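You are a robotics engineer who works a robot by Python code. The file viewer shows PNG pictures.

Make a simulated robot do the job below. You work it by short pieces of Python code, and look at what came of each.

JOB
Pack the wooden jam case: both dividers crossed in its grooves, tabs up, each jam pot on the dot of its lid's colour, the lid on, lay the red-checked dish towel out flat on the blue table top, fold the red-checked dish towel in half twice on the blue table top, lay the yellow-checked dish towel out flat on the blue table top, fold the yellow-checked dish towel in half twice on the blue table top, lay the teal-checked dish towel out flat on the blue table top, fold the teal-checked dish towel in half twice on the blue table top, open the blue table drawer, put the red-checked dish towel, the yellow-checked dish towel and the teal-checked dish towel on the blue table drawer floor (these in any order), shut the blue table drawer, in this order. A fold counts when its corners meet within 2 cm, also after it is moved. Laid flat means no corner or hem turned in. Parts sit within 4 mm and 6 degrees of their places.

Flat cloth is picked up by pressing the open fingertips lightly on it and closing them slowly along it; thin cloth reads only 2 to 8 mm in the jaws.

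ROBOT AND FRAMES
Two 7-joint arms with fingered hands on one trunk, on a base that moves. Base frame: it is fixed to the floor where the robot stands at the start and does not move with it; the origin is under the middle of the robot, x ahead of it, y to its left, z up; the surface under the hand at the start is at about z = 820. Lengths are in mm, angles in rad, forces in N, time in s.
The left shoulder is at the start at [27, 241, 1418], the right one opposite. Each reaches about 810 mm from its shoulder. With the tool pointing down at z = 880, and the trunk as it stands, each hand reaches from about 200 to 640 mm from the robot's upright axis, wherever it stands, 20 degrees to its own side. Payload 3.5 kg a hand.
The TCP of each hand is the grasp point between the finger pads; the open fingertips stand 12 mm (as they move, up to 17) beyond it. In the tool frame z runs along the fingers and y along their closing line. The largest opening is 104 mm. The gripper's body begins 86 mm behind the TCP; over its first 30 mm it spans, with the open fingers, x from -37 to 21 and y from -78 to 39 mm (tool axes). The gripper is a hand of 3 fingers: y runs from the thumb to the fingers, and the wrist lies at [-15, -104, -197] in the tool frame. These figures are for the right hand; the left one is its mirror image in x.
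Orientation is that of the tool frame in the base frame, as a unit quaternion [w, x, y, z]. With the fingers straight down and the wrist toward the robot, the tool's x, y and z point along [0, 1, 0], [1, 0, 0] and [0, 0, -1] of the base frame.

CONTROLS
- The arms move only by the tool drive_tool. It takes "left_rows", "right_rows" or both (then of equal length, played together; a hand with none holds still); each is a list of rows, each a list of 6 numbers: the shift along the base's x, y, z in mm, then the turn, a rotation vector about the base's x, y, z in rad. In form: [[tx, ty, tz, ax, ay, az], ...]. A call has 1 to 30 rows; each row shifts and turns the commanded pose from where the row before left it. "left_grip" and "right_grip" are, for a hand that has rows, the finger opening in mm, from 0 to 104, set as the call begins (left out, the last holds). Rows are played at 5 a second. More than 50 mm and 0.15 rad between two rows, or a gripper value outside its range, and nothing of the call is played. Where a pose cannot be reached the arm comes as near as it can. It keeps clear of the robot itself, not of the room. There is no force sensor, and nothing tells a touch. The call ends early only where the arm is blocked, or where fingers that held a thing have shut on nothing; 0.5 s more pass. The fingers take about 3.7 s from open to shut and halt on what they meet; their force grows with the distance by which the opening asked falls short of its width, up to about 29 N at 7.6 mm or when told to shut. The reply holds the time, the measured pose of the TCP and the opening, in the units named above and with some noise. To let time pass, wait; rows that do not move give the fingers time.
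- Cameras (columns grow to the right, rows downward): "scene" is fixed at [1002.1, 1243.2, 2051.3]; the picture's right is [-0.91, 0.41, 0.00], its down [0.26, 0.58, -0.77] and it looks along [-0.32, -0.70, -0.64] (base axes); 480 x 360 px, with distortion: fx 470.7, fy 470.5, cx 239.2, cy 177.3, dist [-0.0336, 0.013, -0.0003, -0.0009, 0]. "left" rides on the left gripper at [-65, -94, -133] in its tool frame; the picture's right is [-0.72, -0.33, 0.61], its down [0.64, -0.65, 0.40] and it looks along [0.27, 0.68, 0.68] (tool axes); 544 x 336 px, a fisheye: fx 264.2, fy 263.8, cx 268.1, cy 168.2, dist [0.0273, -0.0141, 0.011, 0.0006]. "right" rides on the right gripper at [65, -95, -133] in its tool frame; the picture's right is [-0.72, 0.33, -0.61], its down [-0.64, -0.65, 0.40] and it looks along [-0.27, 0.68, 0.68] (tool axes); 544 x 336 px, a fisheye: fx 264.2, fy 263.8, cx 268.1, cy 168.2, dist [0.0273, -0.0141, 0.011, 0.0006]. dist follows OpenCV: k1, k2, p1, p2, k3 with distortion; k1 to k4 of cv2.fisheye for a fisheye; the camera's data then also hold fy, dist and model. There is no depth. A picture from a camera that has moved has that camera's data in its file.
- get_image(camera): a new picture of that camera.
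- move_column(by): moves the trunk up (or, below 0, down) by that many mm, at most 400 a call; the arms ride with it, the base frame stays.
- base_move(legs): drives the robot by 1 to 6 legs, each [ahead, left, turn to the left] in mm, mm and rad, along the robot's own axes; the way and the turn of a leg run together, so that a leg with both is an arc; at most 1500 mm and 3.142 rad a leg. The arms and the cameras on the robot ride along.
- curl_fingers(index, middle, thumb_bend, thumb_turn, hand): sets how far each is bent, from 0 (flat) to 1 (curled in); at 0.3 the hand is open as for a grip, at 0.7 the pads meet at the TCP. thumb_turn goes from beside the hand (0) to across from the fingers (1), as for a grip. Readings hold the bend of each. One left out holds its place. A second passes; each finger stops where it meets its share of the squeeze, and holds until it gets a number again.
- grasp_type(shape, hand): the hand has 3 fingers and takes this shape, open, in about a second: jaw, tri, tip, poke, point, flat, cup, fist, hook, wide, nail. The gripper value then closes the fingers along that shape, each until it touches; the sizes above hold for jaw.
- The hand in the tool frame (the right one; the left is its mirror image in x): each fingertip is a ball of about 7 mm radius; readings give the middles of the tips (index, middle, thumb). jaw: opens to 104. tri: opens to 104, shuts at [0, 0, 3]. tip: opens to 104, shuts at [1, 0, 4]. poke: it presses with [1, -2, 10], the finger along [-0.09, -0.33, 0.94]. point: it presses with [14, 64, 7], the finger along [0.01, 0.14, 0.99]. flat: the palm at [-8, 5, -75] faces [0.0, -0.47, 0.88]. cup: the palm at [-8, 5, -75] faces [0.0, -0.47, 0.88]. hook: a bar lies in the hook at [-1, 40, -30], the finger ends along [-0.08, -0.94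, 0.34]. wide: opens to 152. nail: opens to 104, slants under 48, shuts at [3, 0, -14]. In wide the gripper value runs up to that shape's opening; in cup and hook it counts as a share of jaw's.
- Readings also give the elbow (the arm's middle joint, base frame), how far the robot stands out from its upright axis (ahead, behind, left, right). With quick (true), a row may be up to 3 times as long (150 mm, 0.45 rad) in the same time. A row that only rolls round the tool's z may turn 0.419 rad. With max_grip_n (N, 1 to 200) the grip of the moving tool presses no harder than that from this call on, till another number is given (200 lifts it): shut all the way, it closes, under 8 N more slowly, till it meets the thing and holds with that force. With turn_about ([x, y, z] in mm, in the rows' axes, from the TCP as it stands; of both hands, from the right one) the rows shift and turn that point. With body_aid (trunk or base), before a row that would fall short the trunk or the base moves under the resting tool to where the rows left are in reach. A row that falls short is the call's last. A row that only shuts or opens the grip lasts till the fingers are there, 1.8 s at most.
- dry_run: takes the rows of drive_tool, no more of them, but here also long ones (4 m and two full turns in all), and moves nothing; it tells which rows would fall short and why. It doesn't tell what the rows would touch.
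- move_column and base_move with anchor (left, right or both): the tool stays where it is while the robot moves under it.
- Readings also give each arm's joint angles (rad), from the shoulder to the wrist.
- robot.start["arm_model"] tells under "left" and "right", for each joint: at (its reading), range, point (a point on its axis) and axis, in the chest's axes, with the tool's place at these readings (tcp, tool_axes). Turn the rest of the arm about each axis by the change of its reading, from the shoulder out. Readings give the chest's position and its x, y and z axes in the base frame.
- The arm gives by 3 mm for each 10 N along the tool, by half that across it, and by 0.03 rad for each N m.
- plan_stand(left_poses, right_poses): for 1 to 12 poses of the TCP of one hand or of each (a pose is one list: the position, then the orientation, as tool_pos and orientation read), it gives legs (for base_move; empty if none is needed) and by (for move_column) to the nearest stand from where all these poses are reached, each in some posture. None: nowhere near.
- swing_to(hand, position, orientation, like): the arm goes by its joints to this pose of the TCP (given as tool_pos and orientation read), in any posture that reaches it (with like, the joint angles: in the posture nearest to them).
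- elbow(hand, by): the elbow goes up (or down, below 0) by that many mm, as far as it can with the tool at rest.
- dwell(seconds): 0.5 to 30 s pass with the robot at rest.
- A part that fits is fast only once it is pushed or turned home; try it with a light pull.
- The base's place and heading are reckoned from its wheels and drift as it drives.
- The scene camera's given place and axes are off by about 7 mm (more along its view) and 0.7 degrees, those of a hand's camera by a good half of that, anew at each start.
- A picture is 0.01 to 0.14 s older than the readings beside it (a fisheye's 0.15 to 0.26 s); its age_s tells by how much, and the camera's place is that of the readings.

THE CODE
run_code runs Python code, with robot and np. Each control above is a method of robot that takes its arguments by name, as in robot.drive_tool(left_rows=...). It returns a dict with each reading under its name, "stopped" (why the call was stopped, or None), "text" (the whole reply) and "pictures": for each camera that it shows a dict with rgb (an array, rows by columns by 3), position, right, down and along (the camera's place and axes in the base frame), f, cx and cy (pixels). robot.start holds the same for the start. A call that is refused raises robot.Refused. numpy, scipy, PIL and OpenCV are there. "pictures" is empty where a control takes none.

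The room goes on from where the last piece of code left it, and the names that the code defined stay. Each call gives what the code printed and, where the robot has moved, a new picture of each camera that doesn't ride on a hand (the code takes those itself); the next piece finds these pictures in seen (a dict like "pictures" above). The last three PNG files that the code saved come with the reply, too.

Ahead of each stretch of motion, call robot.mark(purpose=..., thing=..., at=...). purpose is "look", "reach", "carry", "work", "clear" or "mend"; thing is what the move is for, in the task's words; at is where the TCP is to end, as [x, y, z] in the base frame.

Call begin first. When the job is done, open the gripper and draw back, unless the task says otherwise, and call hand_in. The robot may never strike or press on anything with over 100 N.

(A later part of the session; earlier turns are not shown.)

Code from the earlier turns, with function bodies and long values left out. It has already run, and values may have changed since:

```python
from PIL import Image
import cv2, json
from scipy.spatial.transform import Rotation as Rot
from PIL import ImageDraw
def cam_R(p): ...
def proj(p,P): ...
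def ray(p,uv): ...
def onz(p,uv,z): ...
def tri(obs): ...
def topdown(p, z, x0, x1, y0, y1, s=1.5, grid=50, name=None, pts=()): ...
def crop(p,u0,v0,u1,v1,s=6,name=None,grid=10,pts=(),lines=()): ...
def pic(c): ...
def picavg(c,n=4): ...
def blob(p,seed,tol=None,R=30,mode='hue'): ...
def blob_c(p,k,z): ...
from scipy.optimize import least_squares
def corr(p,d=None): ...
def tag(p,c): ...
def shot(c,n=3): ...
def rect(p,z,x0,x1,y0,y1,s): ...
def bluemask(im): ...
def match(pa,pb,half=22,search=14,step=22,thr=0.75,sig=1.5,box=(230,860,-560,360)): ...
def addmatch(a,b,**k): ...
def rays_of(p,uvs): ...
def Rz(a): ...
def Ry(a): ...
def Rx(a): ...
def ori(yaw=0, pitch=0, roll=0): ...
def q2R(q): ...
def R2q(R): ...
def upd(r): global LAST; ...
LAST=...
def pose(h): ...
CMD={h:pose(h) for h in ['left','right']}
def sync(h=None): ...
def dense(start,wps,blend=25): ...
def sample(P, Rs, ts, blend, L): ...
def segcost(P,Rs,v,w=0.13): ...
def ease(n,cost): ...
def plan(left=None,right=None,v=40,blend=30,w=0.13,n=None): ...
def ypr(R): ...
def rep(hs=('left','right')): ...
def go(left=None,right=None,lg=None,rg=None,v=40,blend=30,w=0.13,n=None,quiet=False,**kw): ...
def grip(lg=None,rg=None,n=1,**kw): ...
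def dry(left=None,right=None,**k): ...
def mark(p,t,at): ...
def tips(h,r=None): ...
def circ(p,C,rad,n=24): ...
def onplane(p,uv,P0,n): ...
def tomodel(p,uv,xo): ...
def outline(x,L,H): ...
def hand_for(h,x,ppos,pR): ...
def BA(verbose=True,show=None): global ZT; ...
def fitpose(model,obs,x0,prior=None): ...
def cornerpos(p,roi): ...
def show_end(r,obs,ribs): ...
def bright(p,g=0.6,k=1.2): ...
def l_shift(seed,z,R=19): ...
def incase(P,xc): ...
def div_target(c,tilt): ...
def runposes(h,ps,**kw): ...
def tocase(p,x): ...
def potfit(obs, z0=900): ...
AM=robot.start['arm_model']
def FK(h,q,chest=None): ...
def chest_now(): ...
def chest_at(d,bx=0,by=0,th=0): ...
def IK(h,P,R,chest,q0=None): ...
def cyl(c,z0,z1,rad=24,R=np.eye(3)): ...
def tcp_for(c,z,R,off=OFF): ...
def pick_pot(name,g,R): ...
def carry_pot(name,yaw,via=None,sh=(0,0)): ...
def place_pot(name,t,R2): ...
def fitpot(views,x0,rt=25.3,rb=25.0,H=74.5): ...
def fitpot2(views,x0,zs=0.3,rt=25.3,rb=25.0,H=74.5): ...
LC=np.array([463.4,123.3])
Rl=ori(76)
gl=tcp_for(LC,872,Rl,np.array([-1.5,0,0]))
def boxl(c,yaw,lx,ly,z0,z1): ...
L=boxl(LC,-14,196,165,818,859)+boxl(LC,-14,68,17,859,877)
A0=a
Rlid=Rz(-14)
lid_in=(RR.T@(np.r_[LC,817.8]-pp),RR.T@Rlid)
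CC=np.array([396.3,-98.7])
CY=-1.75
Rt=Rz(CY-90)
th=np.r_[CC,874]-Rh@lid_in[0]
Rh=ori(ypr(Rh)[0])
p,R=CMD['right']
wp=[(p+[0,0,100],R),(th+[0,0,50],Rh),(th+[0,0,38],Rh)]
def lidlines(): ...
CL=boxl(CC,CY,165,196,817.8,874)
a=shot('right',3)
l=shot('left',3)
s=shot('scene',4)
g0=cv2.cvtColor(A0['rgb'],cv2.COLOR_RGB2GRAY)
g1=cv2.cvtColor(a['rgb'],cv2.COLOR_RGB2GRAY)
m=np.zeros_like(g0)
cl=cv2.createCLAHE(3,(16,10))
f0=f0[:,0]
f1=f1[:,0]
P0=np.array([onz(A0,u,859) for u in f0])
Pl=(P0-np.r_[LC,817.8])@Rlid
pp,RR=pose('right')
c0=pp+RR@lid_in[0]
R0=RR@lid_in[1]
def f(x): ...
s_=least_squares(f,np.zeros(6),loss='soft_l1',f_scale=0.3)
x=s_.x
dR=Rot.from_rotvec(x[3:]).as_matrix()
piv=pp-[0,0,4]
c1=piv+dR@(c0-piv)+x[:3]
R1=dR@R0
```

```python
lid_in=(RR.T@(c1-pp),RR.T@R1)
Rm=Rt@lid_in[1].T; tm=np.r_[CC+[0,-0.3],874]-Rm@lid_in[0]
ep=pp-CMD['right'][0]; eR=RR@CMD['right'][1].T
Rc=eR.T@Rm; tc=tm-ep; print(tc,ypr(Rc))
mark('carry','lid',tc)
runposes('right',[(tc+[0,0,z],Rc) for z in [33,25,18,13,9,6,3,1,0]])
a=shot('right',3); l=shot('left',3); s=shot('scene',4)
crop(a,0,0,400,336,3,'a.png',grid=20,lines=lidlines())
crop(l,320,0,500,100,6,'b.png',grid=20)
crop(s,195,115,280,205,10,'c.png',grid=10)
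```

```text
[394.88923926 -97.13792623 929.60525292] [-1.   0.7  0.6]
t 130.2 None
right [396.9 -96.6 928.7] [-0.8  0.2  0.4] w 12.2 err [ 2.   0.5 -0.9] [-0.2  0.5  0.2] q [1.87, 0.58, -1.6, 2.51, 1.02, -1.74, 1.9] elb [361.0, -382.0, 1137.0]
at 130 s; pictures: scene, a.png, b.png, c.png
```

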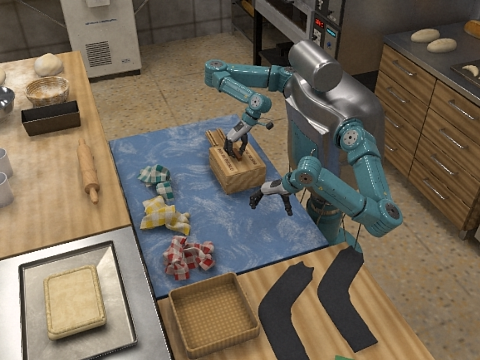

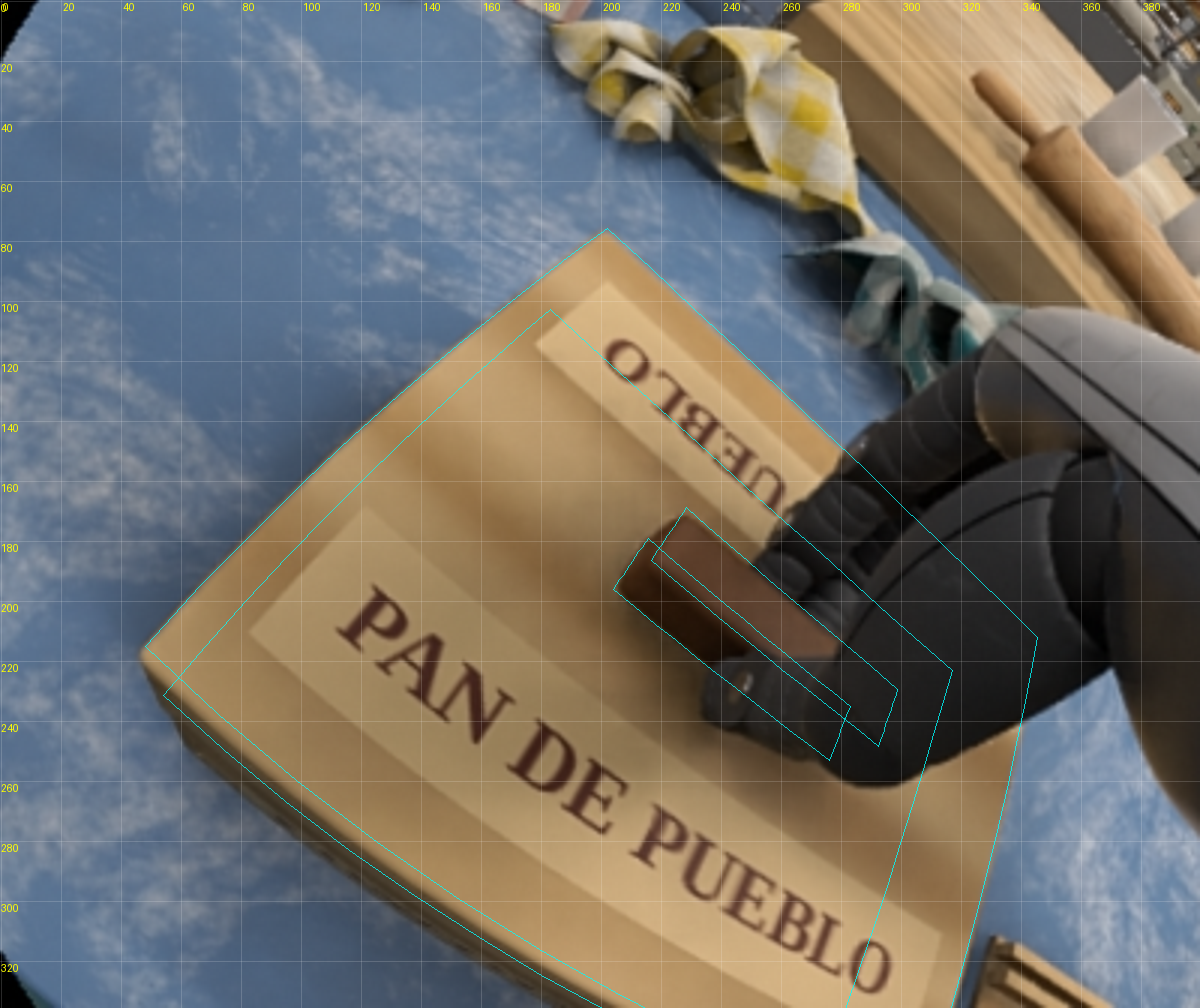

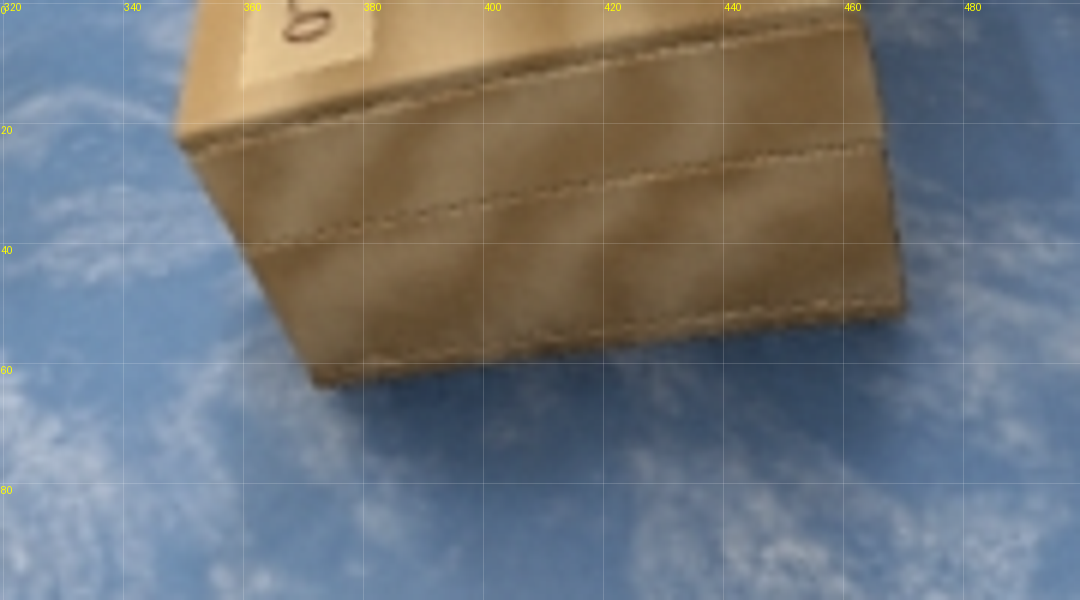

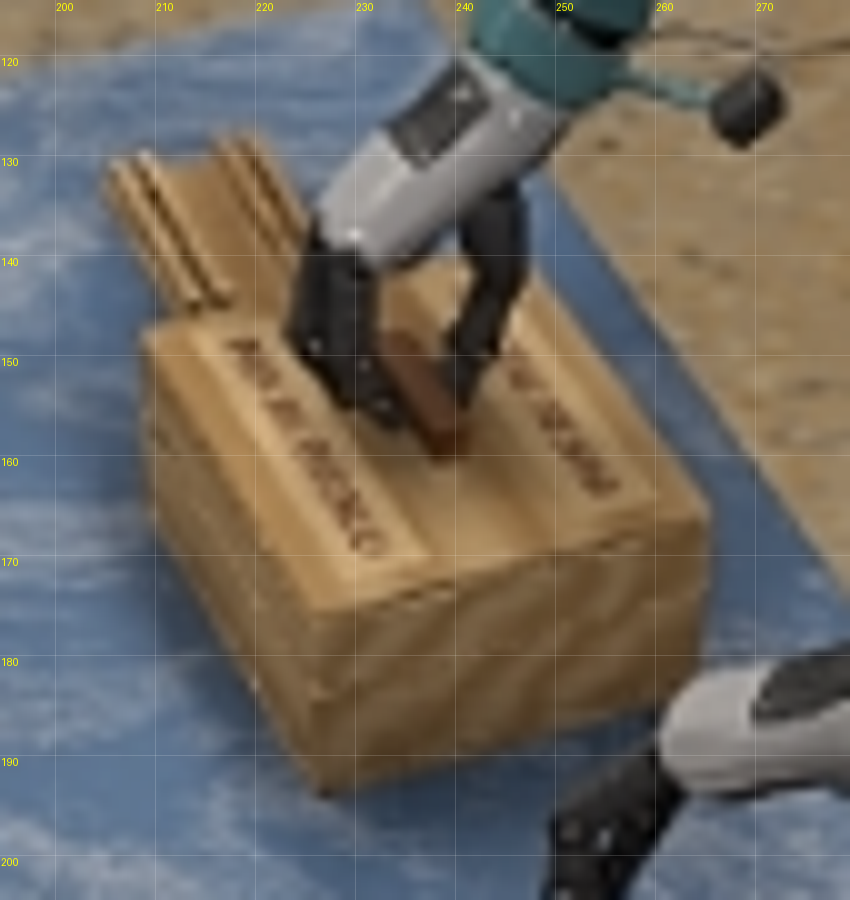

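```python
mark('work','lid',tc-[0,0,2.5])
runposes('right',[(tc+[0.5,0,-1.5],Rc),(tc+[1,0,-3],Rc)])
mark('clear','lid',tc+[0,0,60])
grip(rg=40)
s=shot('scene',8); l=shot('left',4); a=shot('right',4)
crop(s,120,145,240,295,7,'a.png',grid=0)
topdown(s,830,250,900,-330,380,1.5,name='b.png')
```

```text
t 130.8 None
right [397.2 -96.3 928.3] [-0.8  0.4  0.6] w 12.2 err [1.3 0.8 1.7] [0.  0.3 0.2] q [1.87, 0.58, -1.6, 2.51, 1.01, -1.74, 1.9] elb [361.0, -382.0, 1137.0]
t 133.3 stopped None [('right', 36.5, [398.7, -95.5, 928.4])]
at 133 s; pictures: scene, a.png, b.png
```

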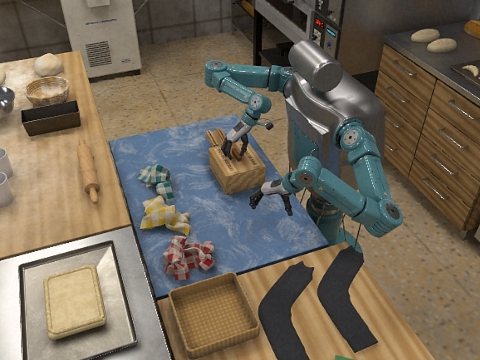

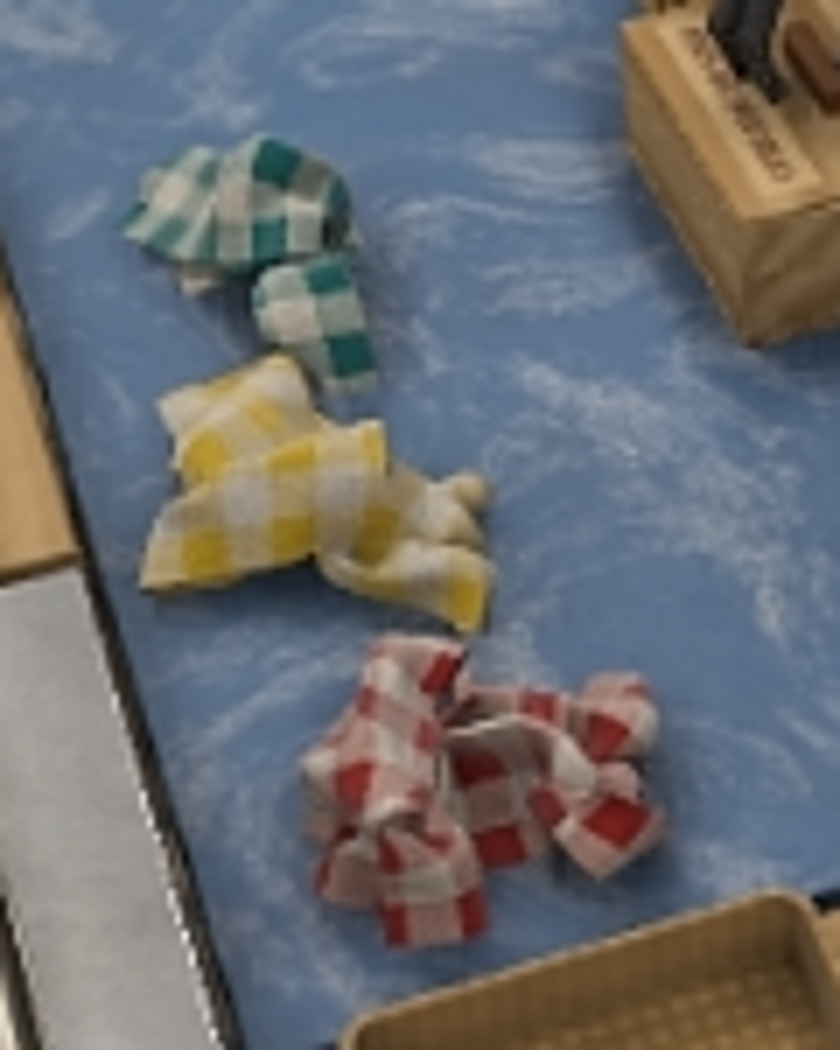

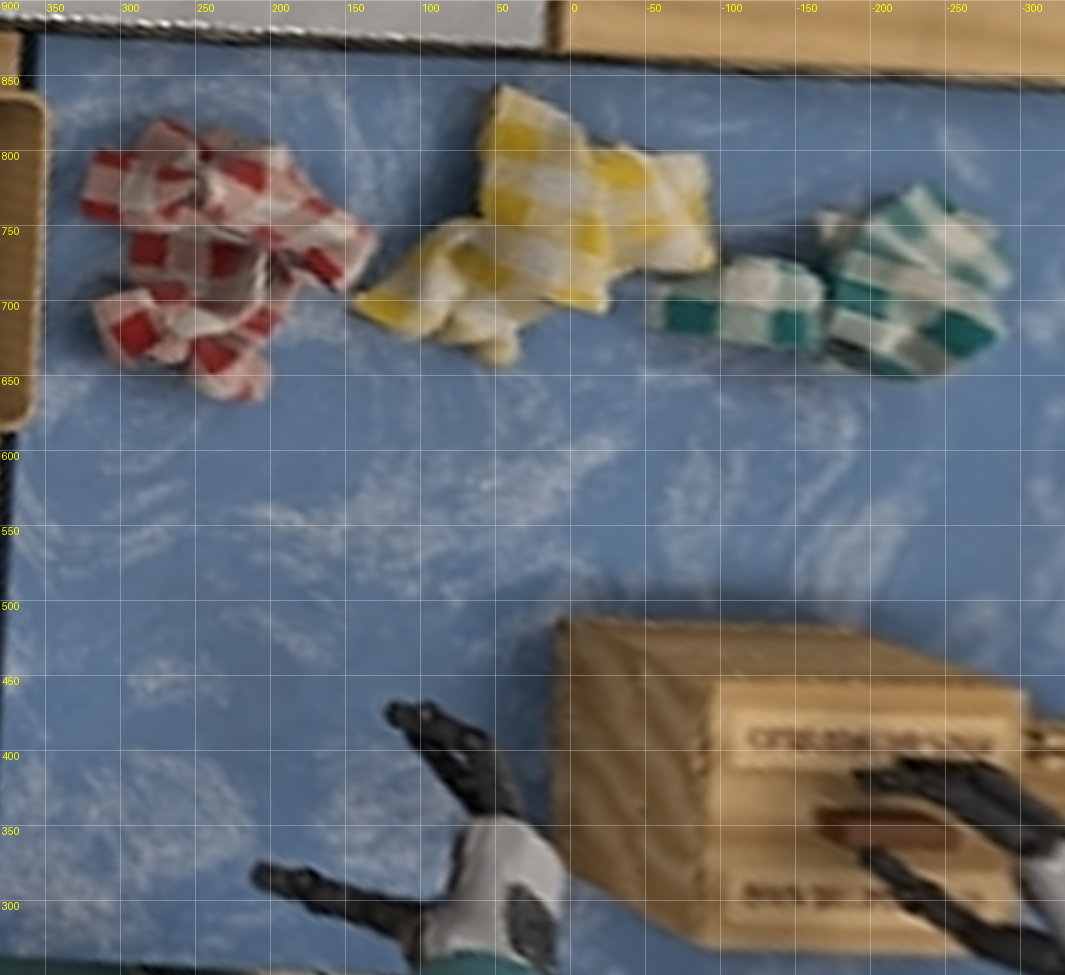

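```python
print(LAST['text'])
print(robot.start['text'][:1500] if 'text' in robot.start else robot.start.keys())
crop(l,0,0,544,336,2,'a.png',grid=0)
topdown(s,818,-300,900,-600,900,0.75,grid=100,name='b.png')
```

```text
t: 133.3
left_tool_pos: [449.9, 300.1, 998.9]
left_orientation: [0.001, 0.924, 0.382, 0.0]
left_gripper_width: 103.7
left_shape: jaw
left_bend: [0.3, 0.3, 0.3, 0.97]
left_fingertips: [[-6.5, 58.1, 2.8], [11.4, 59.0, 3.7], [-0.6, -58.8, 2.9]]
left_joint angles: [0.935, 1.201, -0.255, 2.112, 1.618, -1.492, -0.052]
left_elbow: [192.0, 519.0, 1046.0]
right_tool_pos: [398.7, -95.5, 928.4]
right_orientation: [-0.001, 0.713, 0.702, 0.006]
right_gripper_width: 36.5
right_shape: jaw
right_bend: [0.54, 0.55, 0.56, 1.0]
right_fingertips: [[5.9, 27.7, 3.6], [-11.7, 27.7, 4.1], [0.0, -24.5, 3.3]]
right_joint angles: [1.868, 0.581, -1.6, 2.506, 1.011, -1.744, 1.901]
right_elbow: [361.0, -382.0, 1136.0]
right joints allow a turn about the tool's z of: [1.047, 0.0]
trunk travel left (down, up): [-212.0, 542.0]
robot x, y, heading: [-0.2, -0.5, 0.004]
stands out: [520.0, 240.0, 600.0, 440.0]
chest position: [75.1, 0.1, 1118.4]
chest axes: [[0.9781, 0.0, -0.2083], [-0.0001, 1.0, -0.0001], [0.2083, 0.0001, 0.9781]]
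t: 0.0
left_tool_pos: [380.9, 151.6, 1150.9]
left_orientation: [0.0, 0.706, 0.708, 0.0]
left_gripper_width: 103.7
left_shape: jaw
left_bend: [0.3, 0.3, 0.3, 0.97]
left_fingertips: [[-6.5, 58.1, 2.8], [11.4, 59.0, 3.7], [-0.6, -58.8, 2.9]]
left_joint angles: [0.752, 0.7, -0.956, 2.382, 0.468, -1.799, 1.173]
left_elbow: [204.0, 417.0, 1246.0]
right_tool_pos: [412.4, -229.8, 1046.2]
right_orientation: [-0.001, 0.706, 0.708, -0.001]
right_gripper_width: 103.5
right_shape: jaw
right_bend: [0.3, 0.3, 0.3, 0.97]
right_fingertips: [[6.7, 58.1, 3.3], [-11.4, 59.8, 3.5], [0.3, -58.7, 1.7]]
right_joint angles: [0.101, 0.475, -0.312, 2.135, 0.208, -1.443, 0.499]
right_elbow: [77.0, -371.0, 1149.0]
trunk travel left (down, up): [-512.0, 242.0]
robot x, y, heading: [-0.3, -0.5, 0.004]
stands out: [490.0, 240.0, 490.0, 440.0]
chest position: [7.1, -0.0, 1418.0]
chest axes: [[0.9998, 0.0, -0.0196], [0.0, 1.0, 0.0], [0.0196, 0.0, 0.9998]]
at 133 s; pictures: a.png, b.png
```

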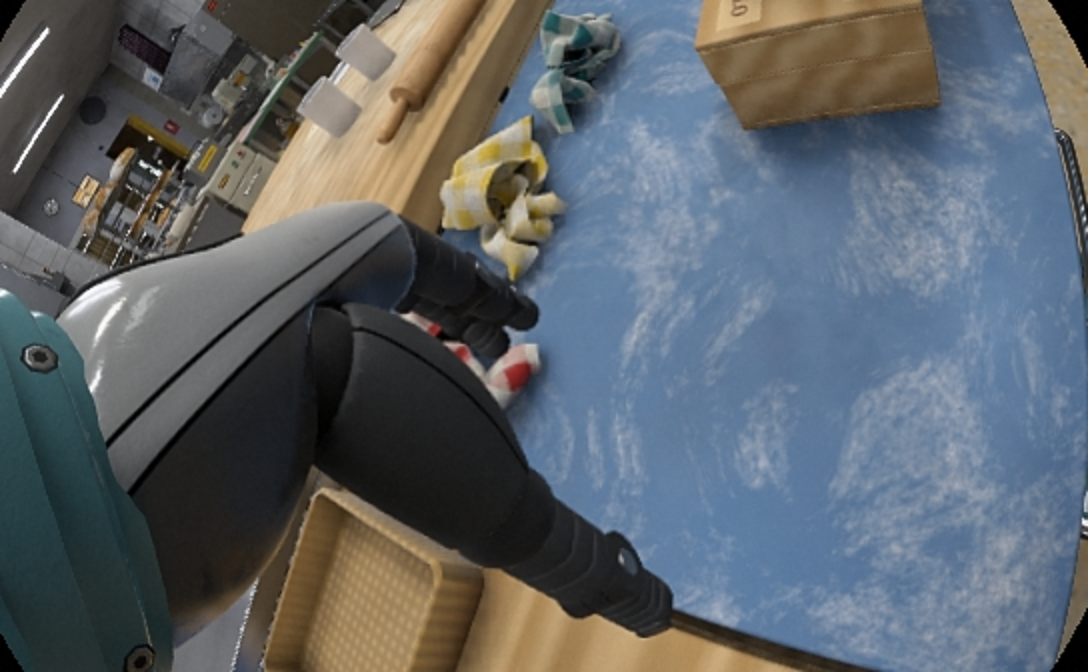

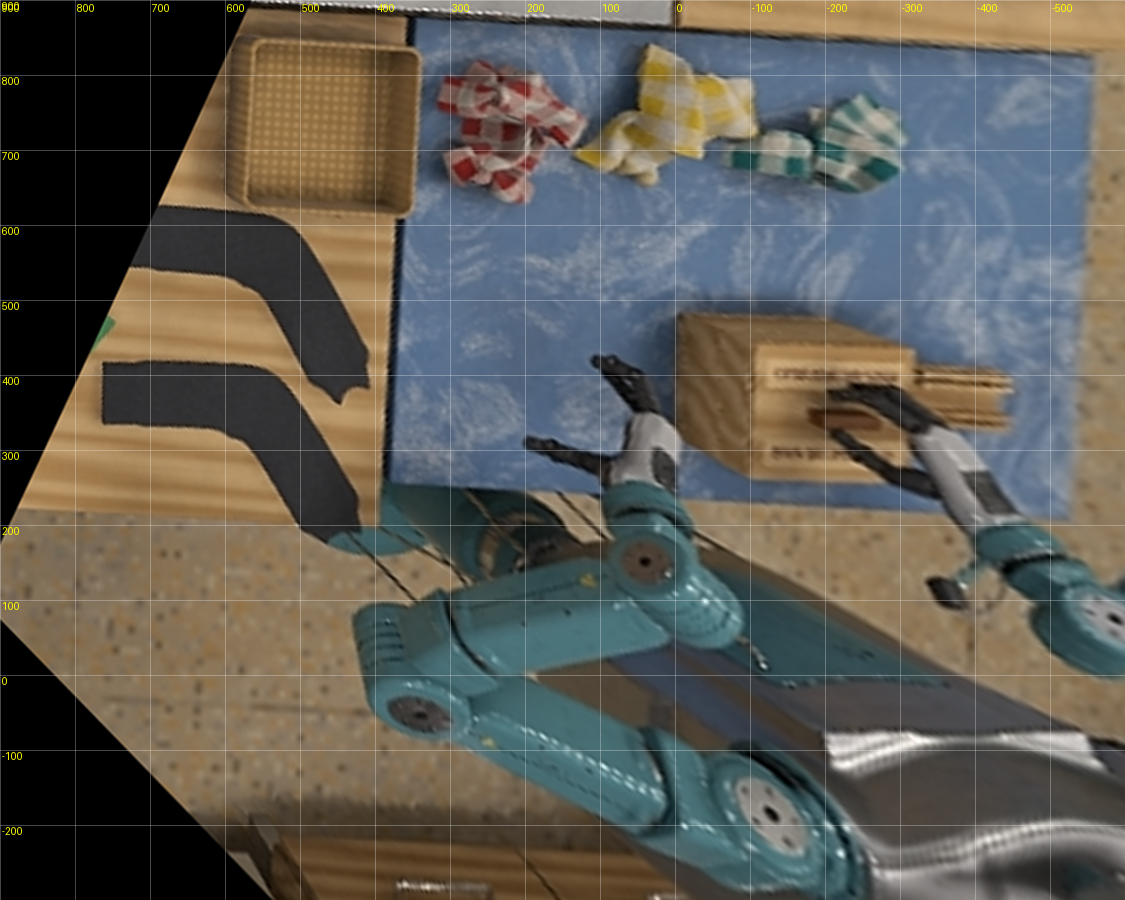

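```python
ch=chest_now(); print(ch)
def chs(ch,dx=0,dy=0): return (ch[0]+[dx,dy,0],ch[1])
def reachmap(h,ch,yaw,pitch,z,xs,ys,q0=None):
    print(h,'yaw',yaw,'pitch',pitch,'z',z); print('     ',' '.join('%4d'%y for y in ys))
    for x in xs:
        out=[]
        for y in ys:
            best=1e9
            for q in ([1.0,0.6,-0.4,1.8,0.8,-1.4,0.2],[1.8,0.58,-1.5,2.4,1.0,-1.7,1.8]):
                e=IK(h,np.array([x,y,z],float),ori(yaw,pitch),ch,q)[1]; best=min(best,e)
                if best<1: break
            out.append('%4d'%best if best>1 else '   .')
        print('%4d '%x,' '.join(out))
xs=[820,760,700,600,500,400,340,280]; ys=[200,150,100,50,0,-100,-200,-300]
for yaw,pit in ((0,0),(45,0),(90,0),(0,25),(30,35)):
    reachmap('right',ch,yaw,pit,826,xs,ys)
print(AM['right']['range'])
```

```text
(array([7.5100e+01, 1.0000e-01, 1.1184e+03]), array([[ 9.781e-01, -1.000e-04,  2.083e-01],
       [ 0.000e+00,  1.000e+00,  1.000e-04],
       [-2.083e-01, -1.000e-04,  9.781e-01]]))
right yaw 0 pitch 0 z 826
       200  150  100   50    0 -100 -200 -300
 820   140  116   96   79   64   43   34   37
 760   102   76   54   36   21    .    .    .
 700    69   42   17    .    .    .    .    .
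 600    28    .    .    .    .    .    .    .
 500     8    .    .    .    .    .    .    .
 400     9    .    .    .    .    .   16    7
 340    18    .    .    .    .   25   59   45
 280    33   10    .    .    .   51   98   75
right yaw 45 pitch 0 z 826
       200  150  100   50    0 -100 -200 -300
 820   137  118  101   87   77   63   62   71
 760    95   75   58   44   33   20   19   29
 700    57   34   17    2    .    .    .    .
 600     3    .    .    .    .    .    .    .
 500     .    .    .    .    .    .    .    .
 400     .    .    .    .    .    .    .    .
 340     .    .    .    .    .   24   24    .
 280     .    .    .    .   20   63   60   22
right yaw 90 pitch 0 z 826
       200  150  100   50    0 -100 -200 -300
 820   170  154  141  130  121  111  112  122
 760   129  113   99   88   79   70   71   82
 700    91   74   59   48   39   30   31   43
 600    32   12    .    .    .    .    .    .
 500     .    .    .    .    .    .    .    .
 400     .    .    .    .    .    .    .    .
 340     .    .    .    .    .    .    .    .
 280     .    .    .    .    .   13    9    .
right yaw 0 pitch 25 z 826
       200  150  100   50    0 -100 -200 -300
 820   114   87   63   43   25    .    .    .
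 760    77   48   21    .    .    .    .    .
 700    47   16    .    .    .    .    .    .
 600    16    .    .    .    .    .    .    .
 500     6    .    .    .    .    .    .    .
 400    11    .    .    .    .    6   39   25
 340    18    .    .    .    .   25   59   45
 280    21    .    .    .    .   31   62   50
right yaw 30 pitch 35 z 826
       200  150  100   50    0 -100 -200 -300
 820    91   68   48   32   20    7   10   25
 760    45   19    .    .    .    .    .    .
 700     2    .    .    .    .    .    .    .
 600     .    .    .    .    .    .    .    .
 500     .    .    .    .    .    .    .    .
 400     .    .    .    .    .    6    .    .
 340     .    .    .    .    2   29   19    .
 280     .    .    .    .   12   38   28    .
[[-1.15192, 2.96706], [-0.40143, 2.56563], [-2.56563, 2.56563], [0.03491, 2.51327], [-2.86234, 2.86234], [-2.00713, 2.00713], [-3.00197, 3.00197]]
at 133 s; pictures: none, as the robot has not moved
```

```python
p,R=CMD['right']
wr=[(p+[0,0,50],R),(np.array([540,-80,975.]),ori(5)),(np.array([640,-65,950.]),ori(10))]
wl=[(np.array([620,165,950.]),ori(-10))]
mark('reach','red-checked dish towel',[640,115,950])
go(left=wl,right=wr,v=40,blend=25,lg=60,rg=60)
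Y0r=shot('right',4); Y0l=shot('left',4)
crop(Y0r,0,0,544,336,2,'a.png',grid=0); crop(Y0l,0,0,544,336,2,'b.png',grid=0)
```

```text
t 135.6 rows 9 stopped None
left [620.6 165.1 949.3] [-10.2  -0.2  -0. ] w 60.5 err [ 0.6  0.1 -0.7] [ 0.   0.2 -0.2] q [1.32, 0.51, -0.78, 1.68, 0.77, -1.6, 0.59] elb [347.0, 371.0, 1011.0]
right [640.4 -64.7 948.9] [10.3 -0.2 -0.3] w 60.9 err [ 0.4  0.3 -1.1] [-0.3  0.1  0.3] q [1.84, 0.39, -1.55, 1.46, 1.1, -1.23, 0.98] elb [384.0, -328.0, 1132.0]
at 136 s; pictures: scene, a.png, b.png
```

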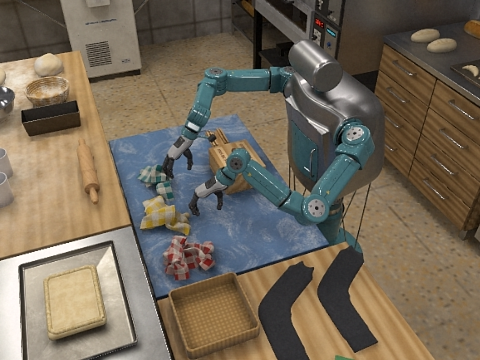

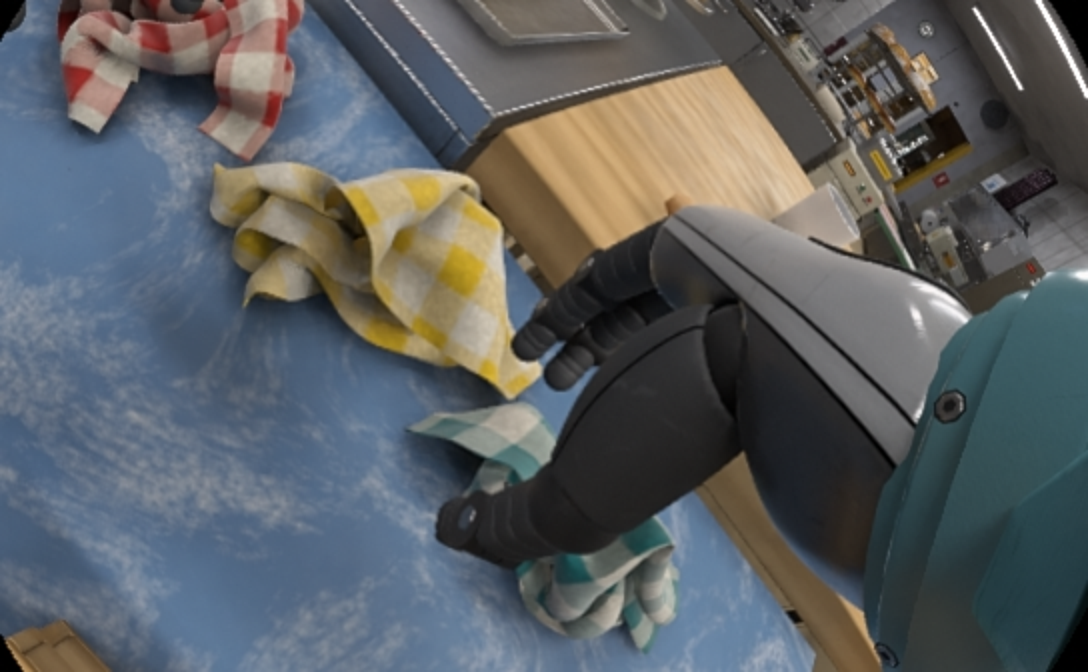

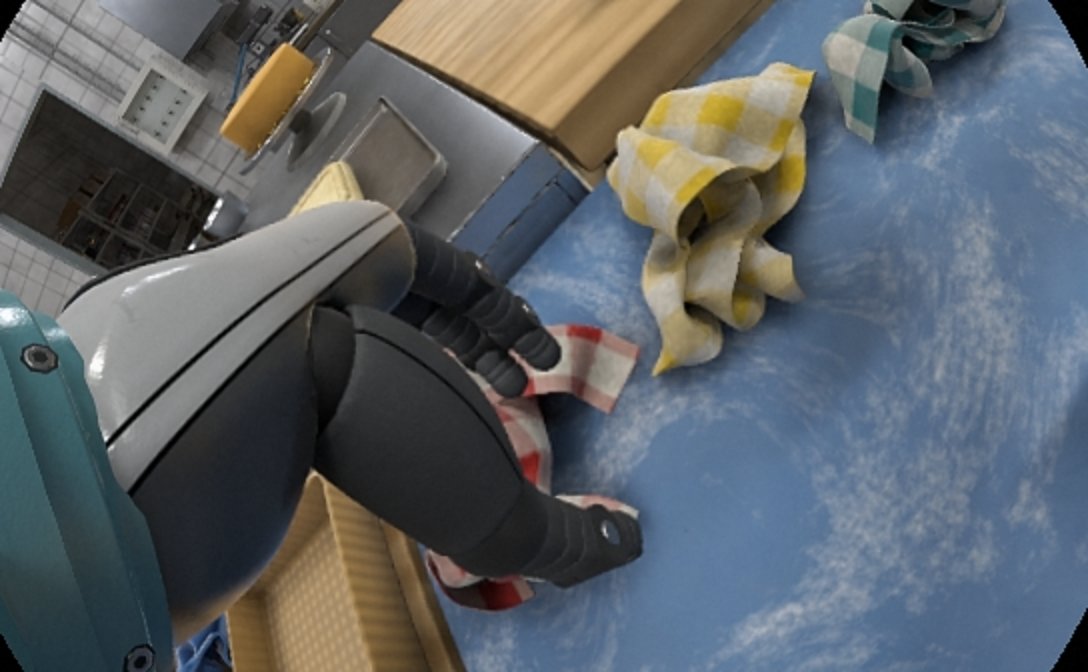

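```python
mark('reach','red-checked dish towel',[640,115,950])
r=upd(robot.base_move(legs=[[0,180,0]])); print(r['stopped'],r['t'],r['robot x, y, heading'])
sync('left');sync('right'); rep()
R0r=shot('right',5); R0l=shot('left',5); S0=shot('scene',6)
crop(R0r,0,0,544,336,2,'a.png',grid=0); crop(R0l,0,0,544,336,2,'b.png',grid=0)
```

```text
None 137.4 [-2.4, 178.2, 0.006]
left [618.8 346.6 948.7] [-10.   -0.1  -0.1] w 60.5 err [0. 0. 0.] [0. 0. 0.] q [1.32, 0.51, -0.78, 1.68, 0.76, -1.6, 0.59] elb [345.0, 551.0, 1011.0]
right [639.7 117.3 948.8] [10.6 -0.1 -0.2] w 60.9 err [0. 0. 0.] [0. 0. 0.] q [1.84, 0.39, -1.56, 1.47, 1.1, -1.23, 0.98] elb [384.0, -148.0, 1132.0]
at 137 s; pictures: scene, a.png, b.png
```

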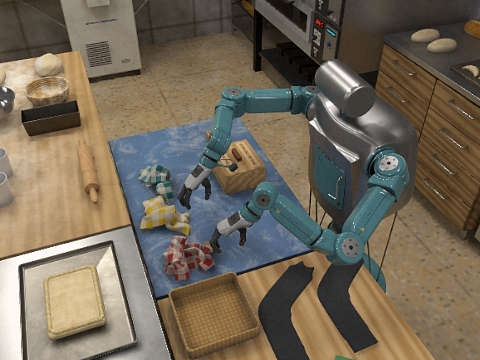

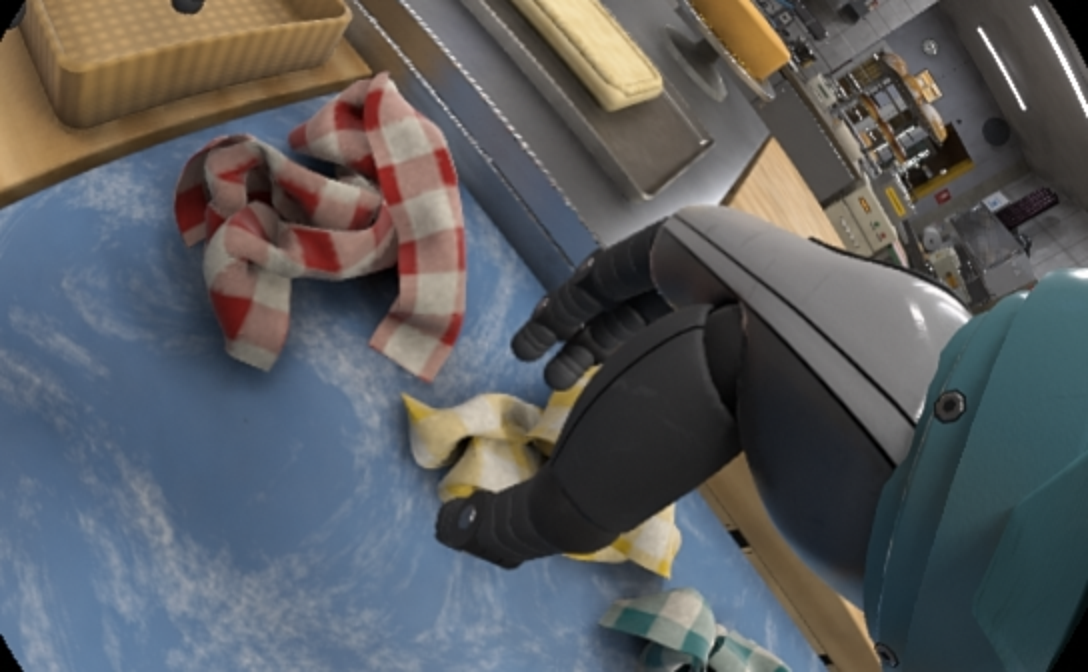

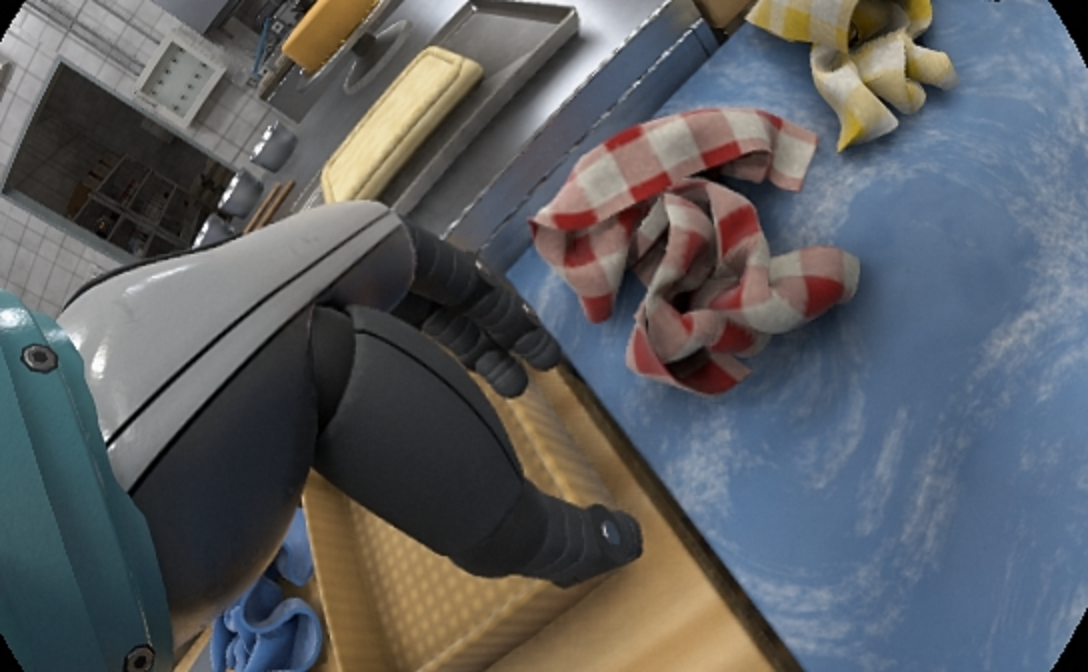

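```python
for nm,pa,pb in (('r-r',Y0r,R0r),('l-l',Y0l,R0l),('s-r',S0,R0r),('s-l',S0,R0l),('r-l',R0r,R0l),('s-r0',S0,Y0r)):
    m=match(pa,pb)
    if m:
        d=np.array([x[2] for x in m]); P=np.array([x[3] for x in m]); print(nm,len(m),np.median(d,0).round(1),d.std(0).round(1),P.mean(0).round())
crop(bright(R0r,0.8,1.15),75,25,245,200,6,'a.png',grid=0); crop(bright(R0l,0.8,1.15),255,40,440,210,6,'b.png',grid=0)
crop(S0,150,225,230,290,12,'c.png',grid=0)
```

```text
r-r 15 [-1.6  2.3] [0.6 0.5] [626. 114.]
l-l 20 [-0.5  1.6] [0.5 0.8] [627. 108.]
s-r 10 [-2.   1.4] [1.  1.9] [683.  35.]
s-l 15 [-2.8  2. ] [1.  0.8] [595. 230.]
r-l 28 [-0.1 -0.1] [0.4 0.5] [595. 188.]
s-r0 37 [ 1.3 -1.8] [2.7 2.7] [ 693. -141.]
at 137 s; pictures: a.png, b.png, c.png
```

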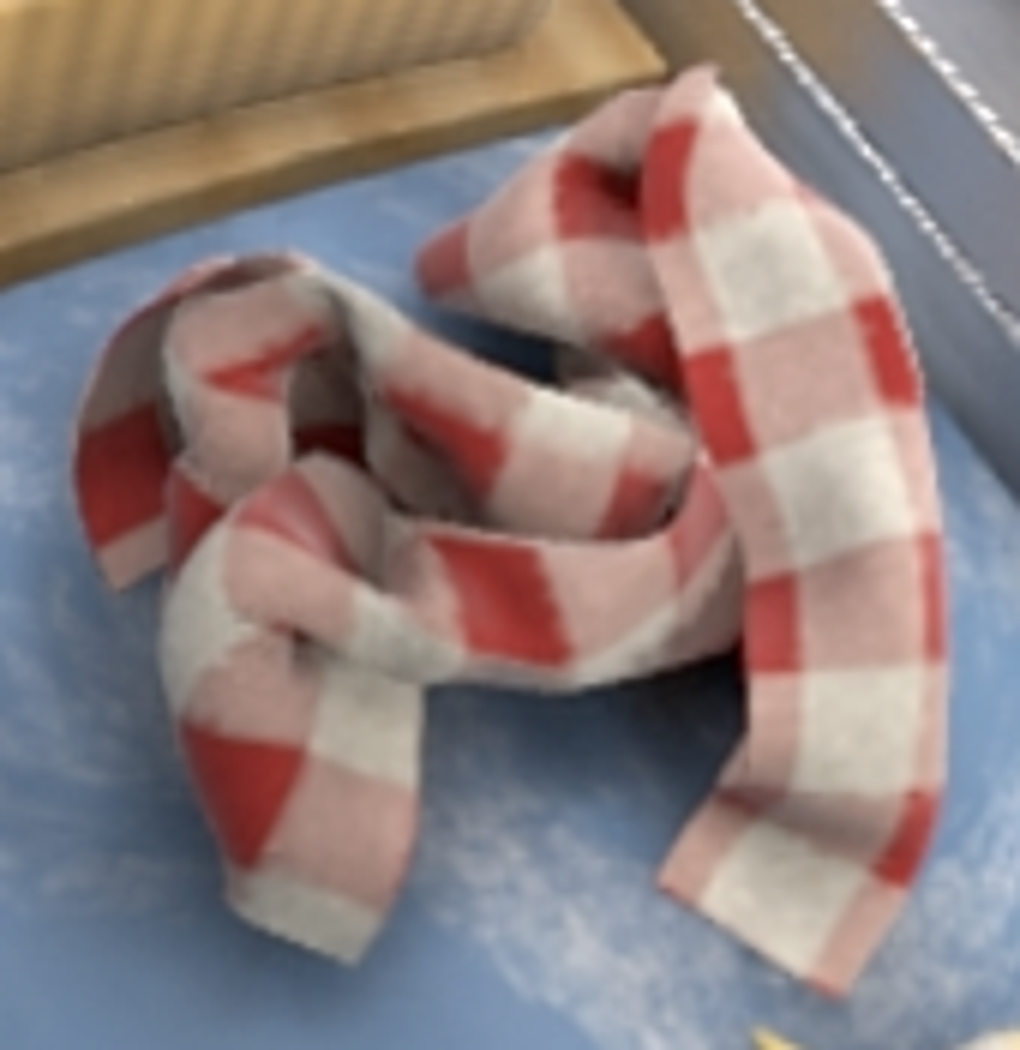

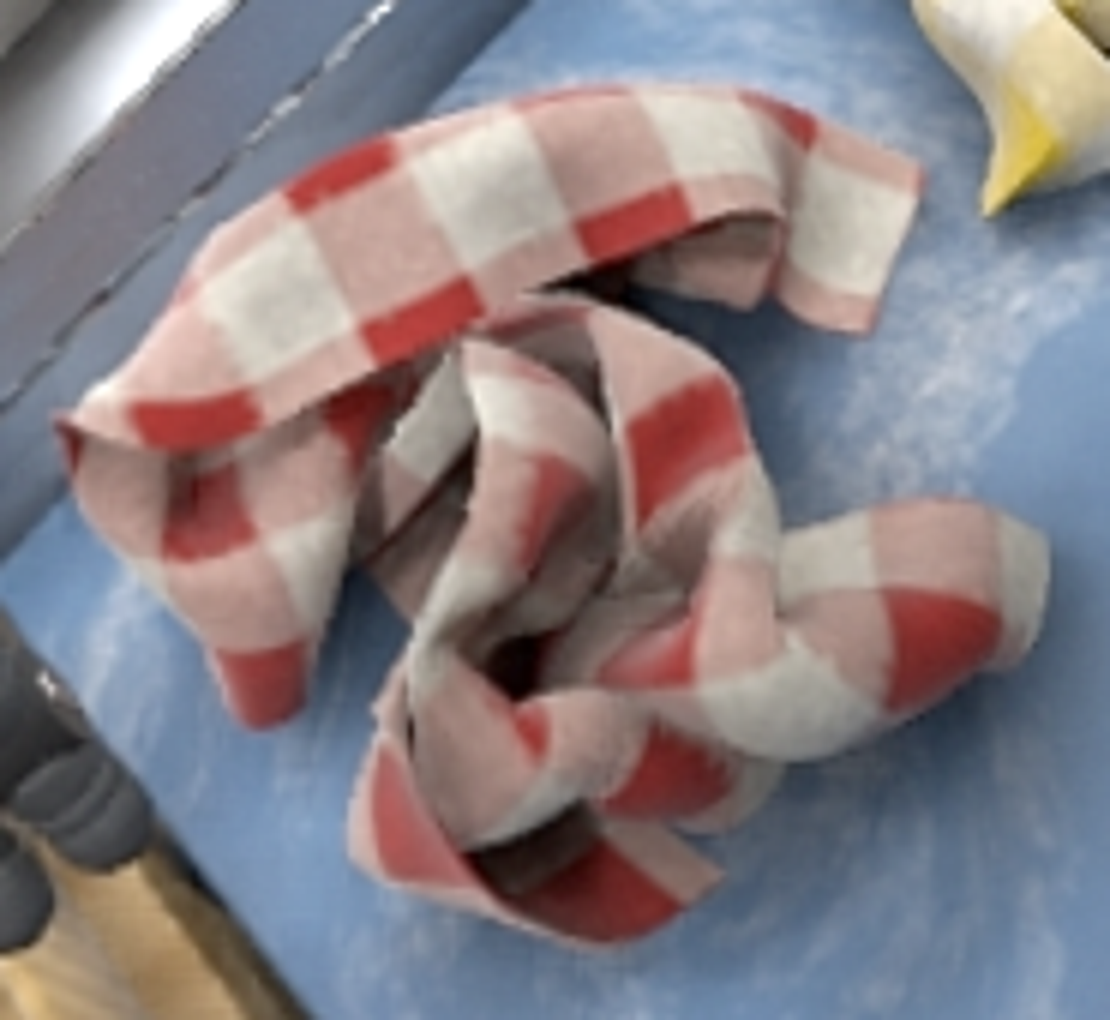

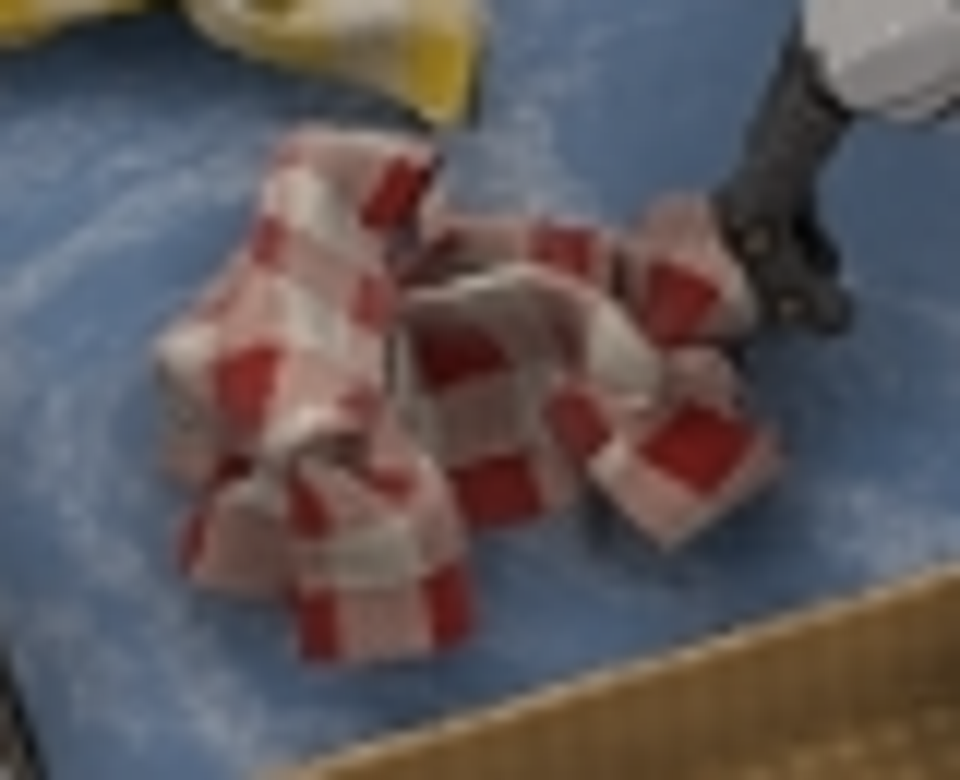

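```python
def cp(u,v,u0,v0,s): return (u0+u/s-0.5,v0+v/s-0.5)
rr=lambda u,v:cp(u,v,75,25,6); ll=lambda u,v:cp(u,v,255,40,6); ss=lambda u,v:cp(u,v,150,225,12)
pts={'C1':[(R0r,rr(660,885)),(R0l,ll(870,332))],'C1b':[(R0r,rr(843,995)),(R0l,ll(922,165))],
'C3':[(R0r,rr(705,68)),(R0l,ll(58,422))],
'C2':[(R0r,rr(115,588)),(R0l,ll(722,875))],
'C2red_a':[(R0r,rr(95,548)),(R0l,ll(684,905))],
'C4':[(R0r,rr(355,965)),(R0l,ll(1048,535))],
'C4_wp':[(R0r,rr(385,912)),(R0l,ll(998,508))],
'C4_pw':[(R0r,rr(417,788)),(R0l,ll(872,510))],
'C4_x':[(R0r,rr(305,748)),(R0l,ll(880,590))],
'C4_y':[(R0r,rr(252,868)),(R0l,ll(1000,620))],
'C4_z':[(R0r,rr(185,722)),(R0l,ll(888,712))],
'A4':[(R0r,rr(748,672)),(R0l,ll(692,226))],'A5':[(R0r,rr(748,583)),(R0l,ll(590,268))],'A6':[(R0r,rr(718,465)),(R0l,ll(482,318))],'A7':[(R0r,rr(683,358)),(R0l,ll(380,365))],'A8':[(R0r,rr(648,242)),(R0l,ll(262,428))],'A9':[(R0r,rr(655,130)),(R0l,ll(145,445))],
}
for k,v in pts.items(): print(k,tri(v))
```

```text
C1 (array([702.1, 174.5, 818.2]), [[-0.1, 0.1], [-0.1, -0.1]])
C1b (array([715. , 134. , 822.9]), [[0.0, -0.0], [0.0, 0.0]])
C3 (array([786. , 299.9, 893.4]), [[0.2, -0.2], [0.2, 0.2]])
C2 (array([649.3, 282.7, 819.5]), [[-0.1, 0.1], [-0.2, -0.1]])
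C2red_a (array([650.2, 291.3, 821. ]), [[-0.1, 0.1], [-0.1, -0.1]])
C4 (array([639.5, 197.7, 824.5]), [[-0.1, 0.1], [-0.1, -0.1]])
C4_wp (array([647.4, 200.8, 831. ]), [[-0.1, 0.1], [-0.1, -0.1]])
C4_pw (array([666. , 214.7, 834. ]), [[-0.2, 0.2], [-0.2, -0.1]])
C4_x (array([649.6, 229.6, 842.6]), [[-0.1, 0.2], [-0.2, -0.1]])
C4_y (array([632.1, 219.9, 834.4]), [[-0.0, 0.0], [-0.0, -0.0]])
C4_z (array([635.8, 245.7, 839.6]), [[-0.4, 0.4], [-0.5, -0.4]])
A4 (array([717.6, 192.2, 863. ]), [[-0.0, 0.0], [-0.0, -0.0]])
A5 (array([736.2, 207.1, 857.7]), [[-0.1, 0.1], [-0.1, -0.1]])
A6 (array([744.8, 229.2, 863. ]), [[-0.2, 0.2], [-0.3, -0.2]])
A7 (array([750. , 250.1, 870. ]), [[0.0, -0.0], [0.0, 0.0]])
A8 (array([758.6, 274.7, 874.8]), [[0.1, -0.1], [0.1, 0.0]])
A9 (array([768.5, 292.4, 886.6]), [[-0.0, 0.0], [-0.0, -0.0]])
at 137 s; pictures: none, as the robot has not moved
```

```python
P3={k:tri(v)[0] for k,v in pts.items()}
S0b=shot('scene',24)
def lab(im,p,P,u0,v0,s):
    d=ImageDraw.Draw(im)
    for k,X in P.items():
        u,v=proj(p,X); u=(u-u0+.5)*s; v=(v-v0+.5)*s; d.ellipse([u-3,v-3,u+3,v+3],outline=(0,255,255)); d.text((u+4,v-4),k,fill=(0,255,255))
    return im
def sharp(p,k=1.0,sg=1.0):
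    q=dict(p); I=p['rgb'].astype(np.float32); q['rgb']=np.clip(I+k*(I-cv2.GaussianBlur(I,(0,0),sg)),0,255).astype(np.uint8); return q
lab(crop(sharp(bright(S0b,0.8,1.15),1.2),158,230,222,285,16,grid=0),S0b,P3,158,230,16).save('a.png')
i1=crop(sharp(bright(R0l,0.8,1.15)),255,90,325,170,8,grid=0); i2=crop(sharp(bright(R0r,0.8,1.15)),140,28,210,108,8,grid=0)
def hcat(*ims):
    W=sum(i.width for i in ims); H=max(i.height for i in ims); o=Image.new('RGB',(W,H)); x=0
    for i in ims: o.paste(i,(x,0)); x+=i.width
    return o
hcat(i1,i2).save('b.png')
lab(crop(sharp(bright(Y0r,0.8,1.15)),20,0,165,90,8,grid=0),Y0r,P3,20,0,8).save('c.png')
```

```text
at 137 s; pictures: a.png, b.png, c.png
```

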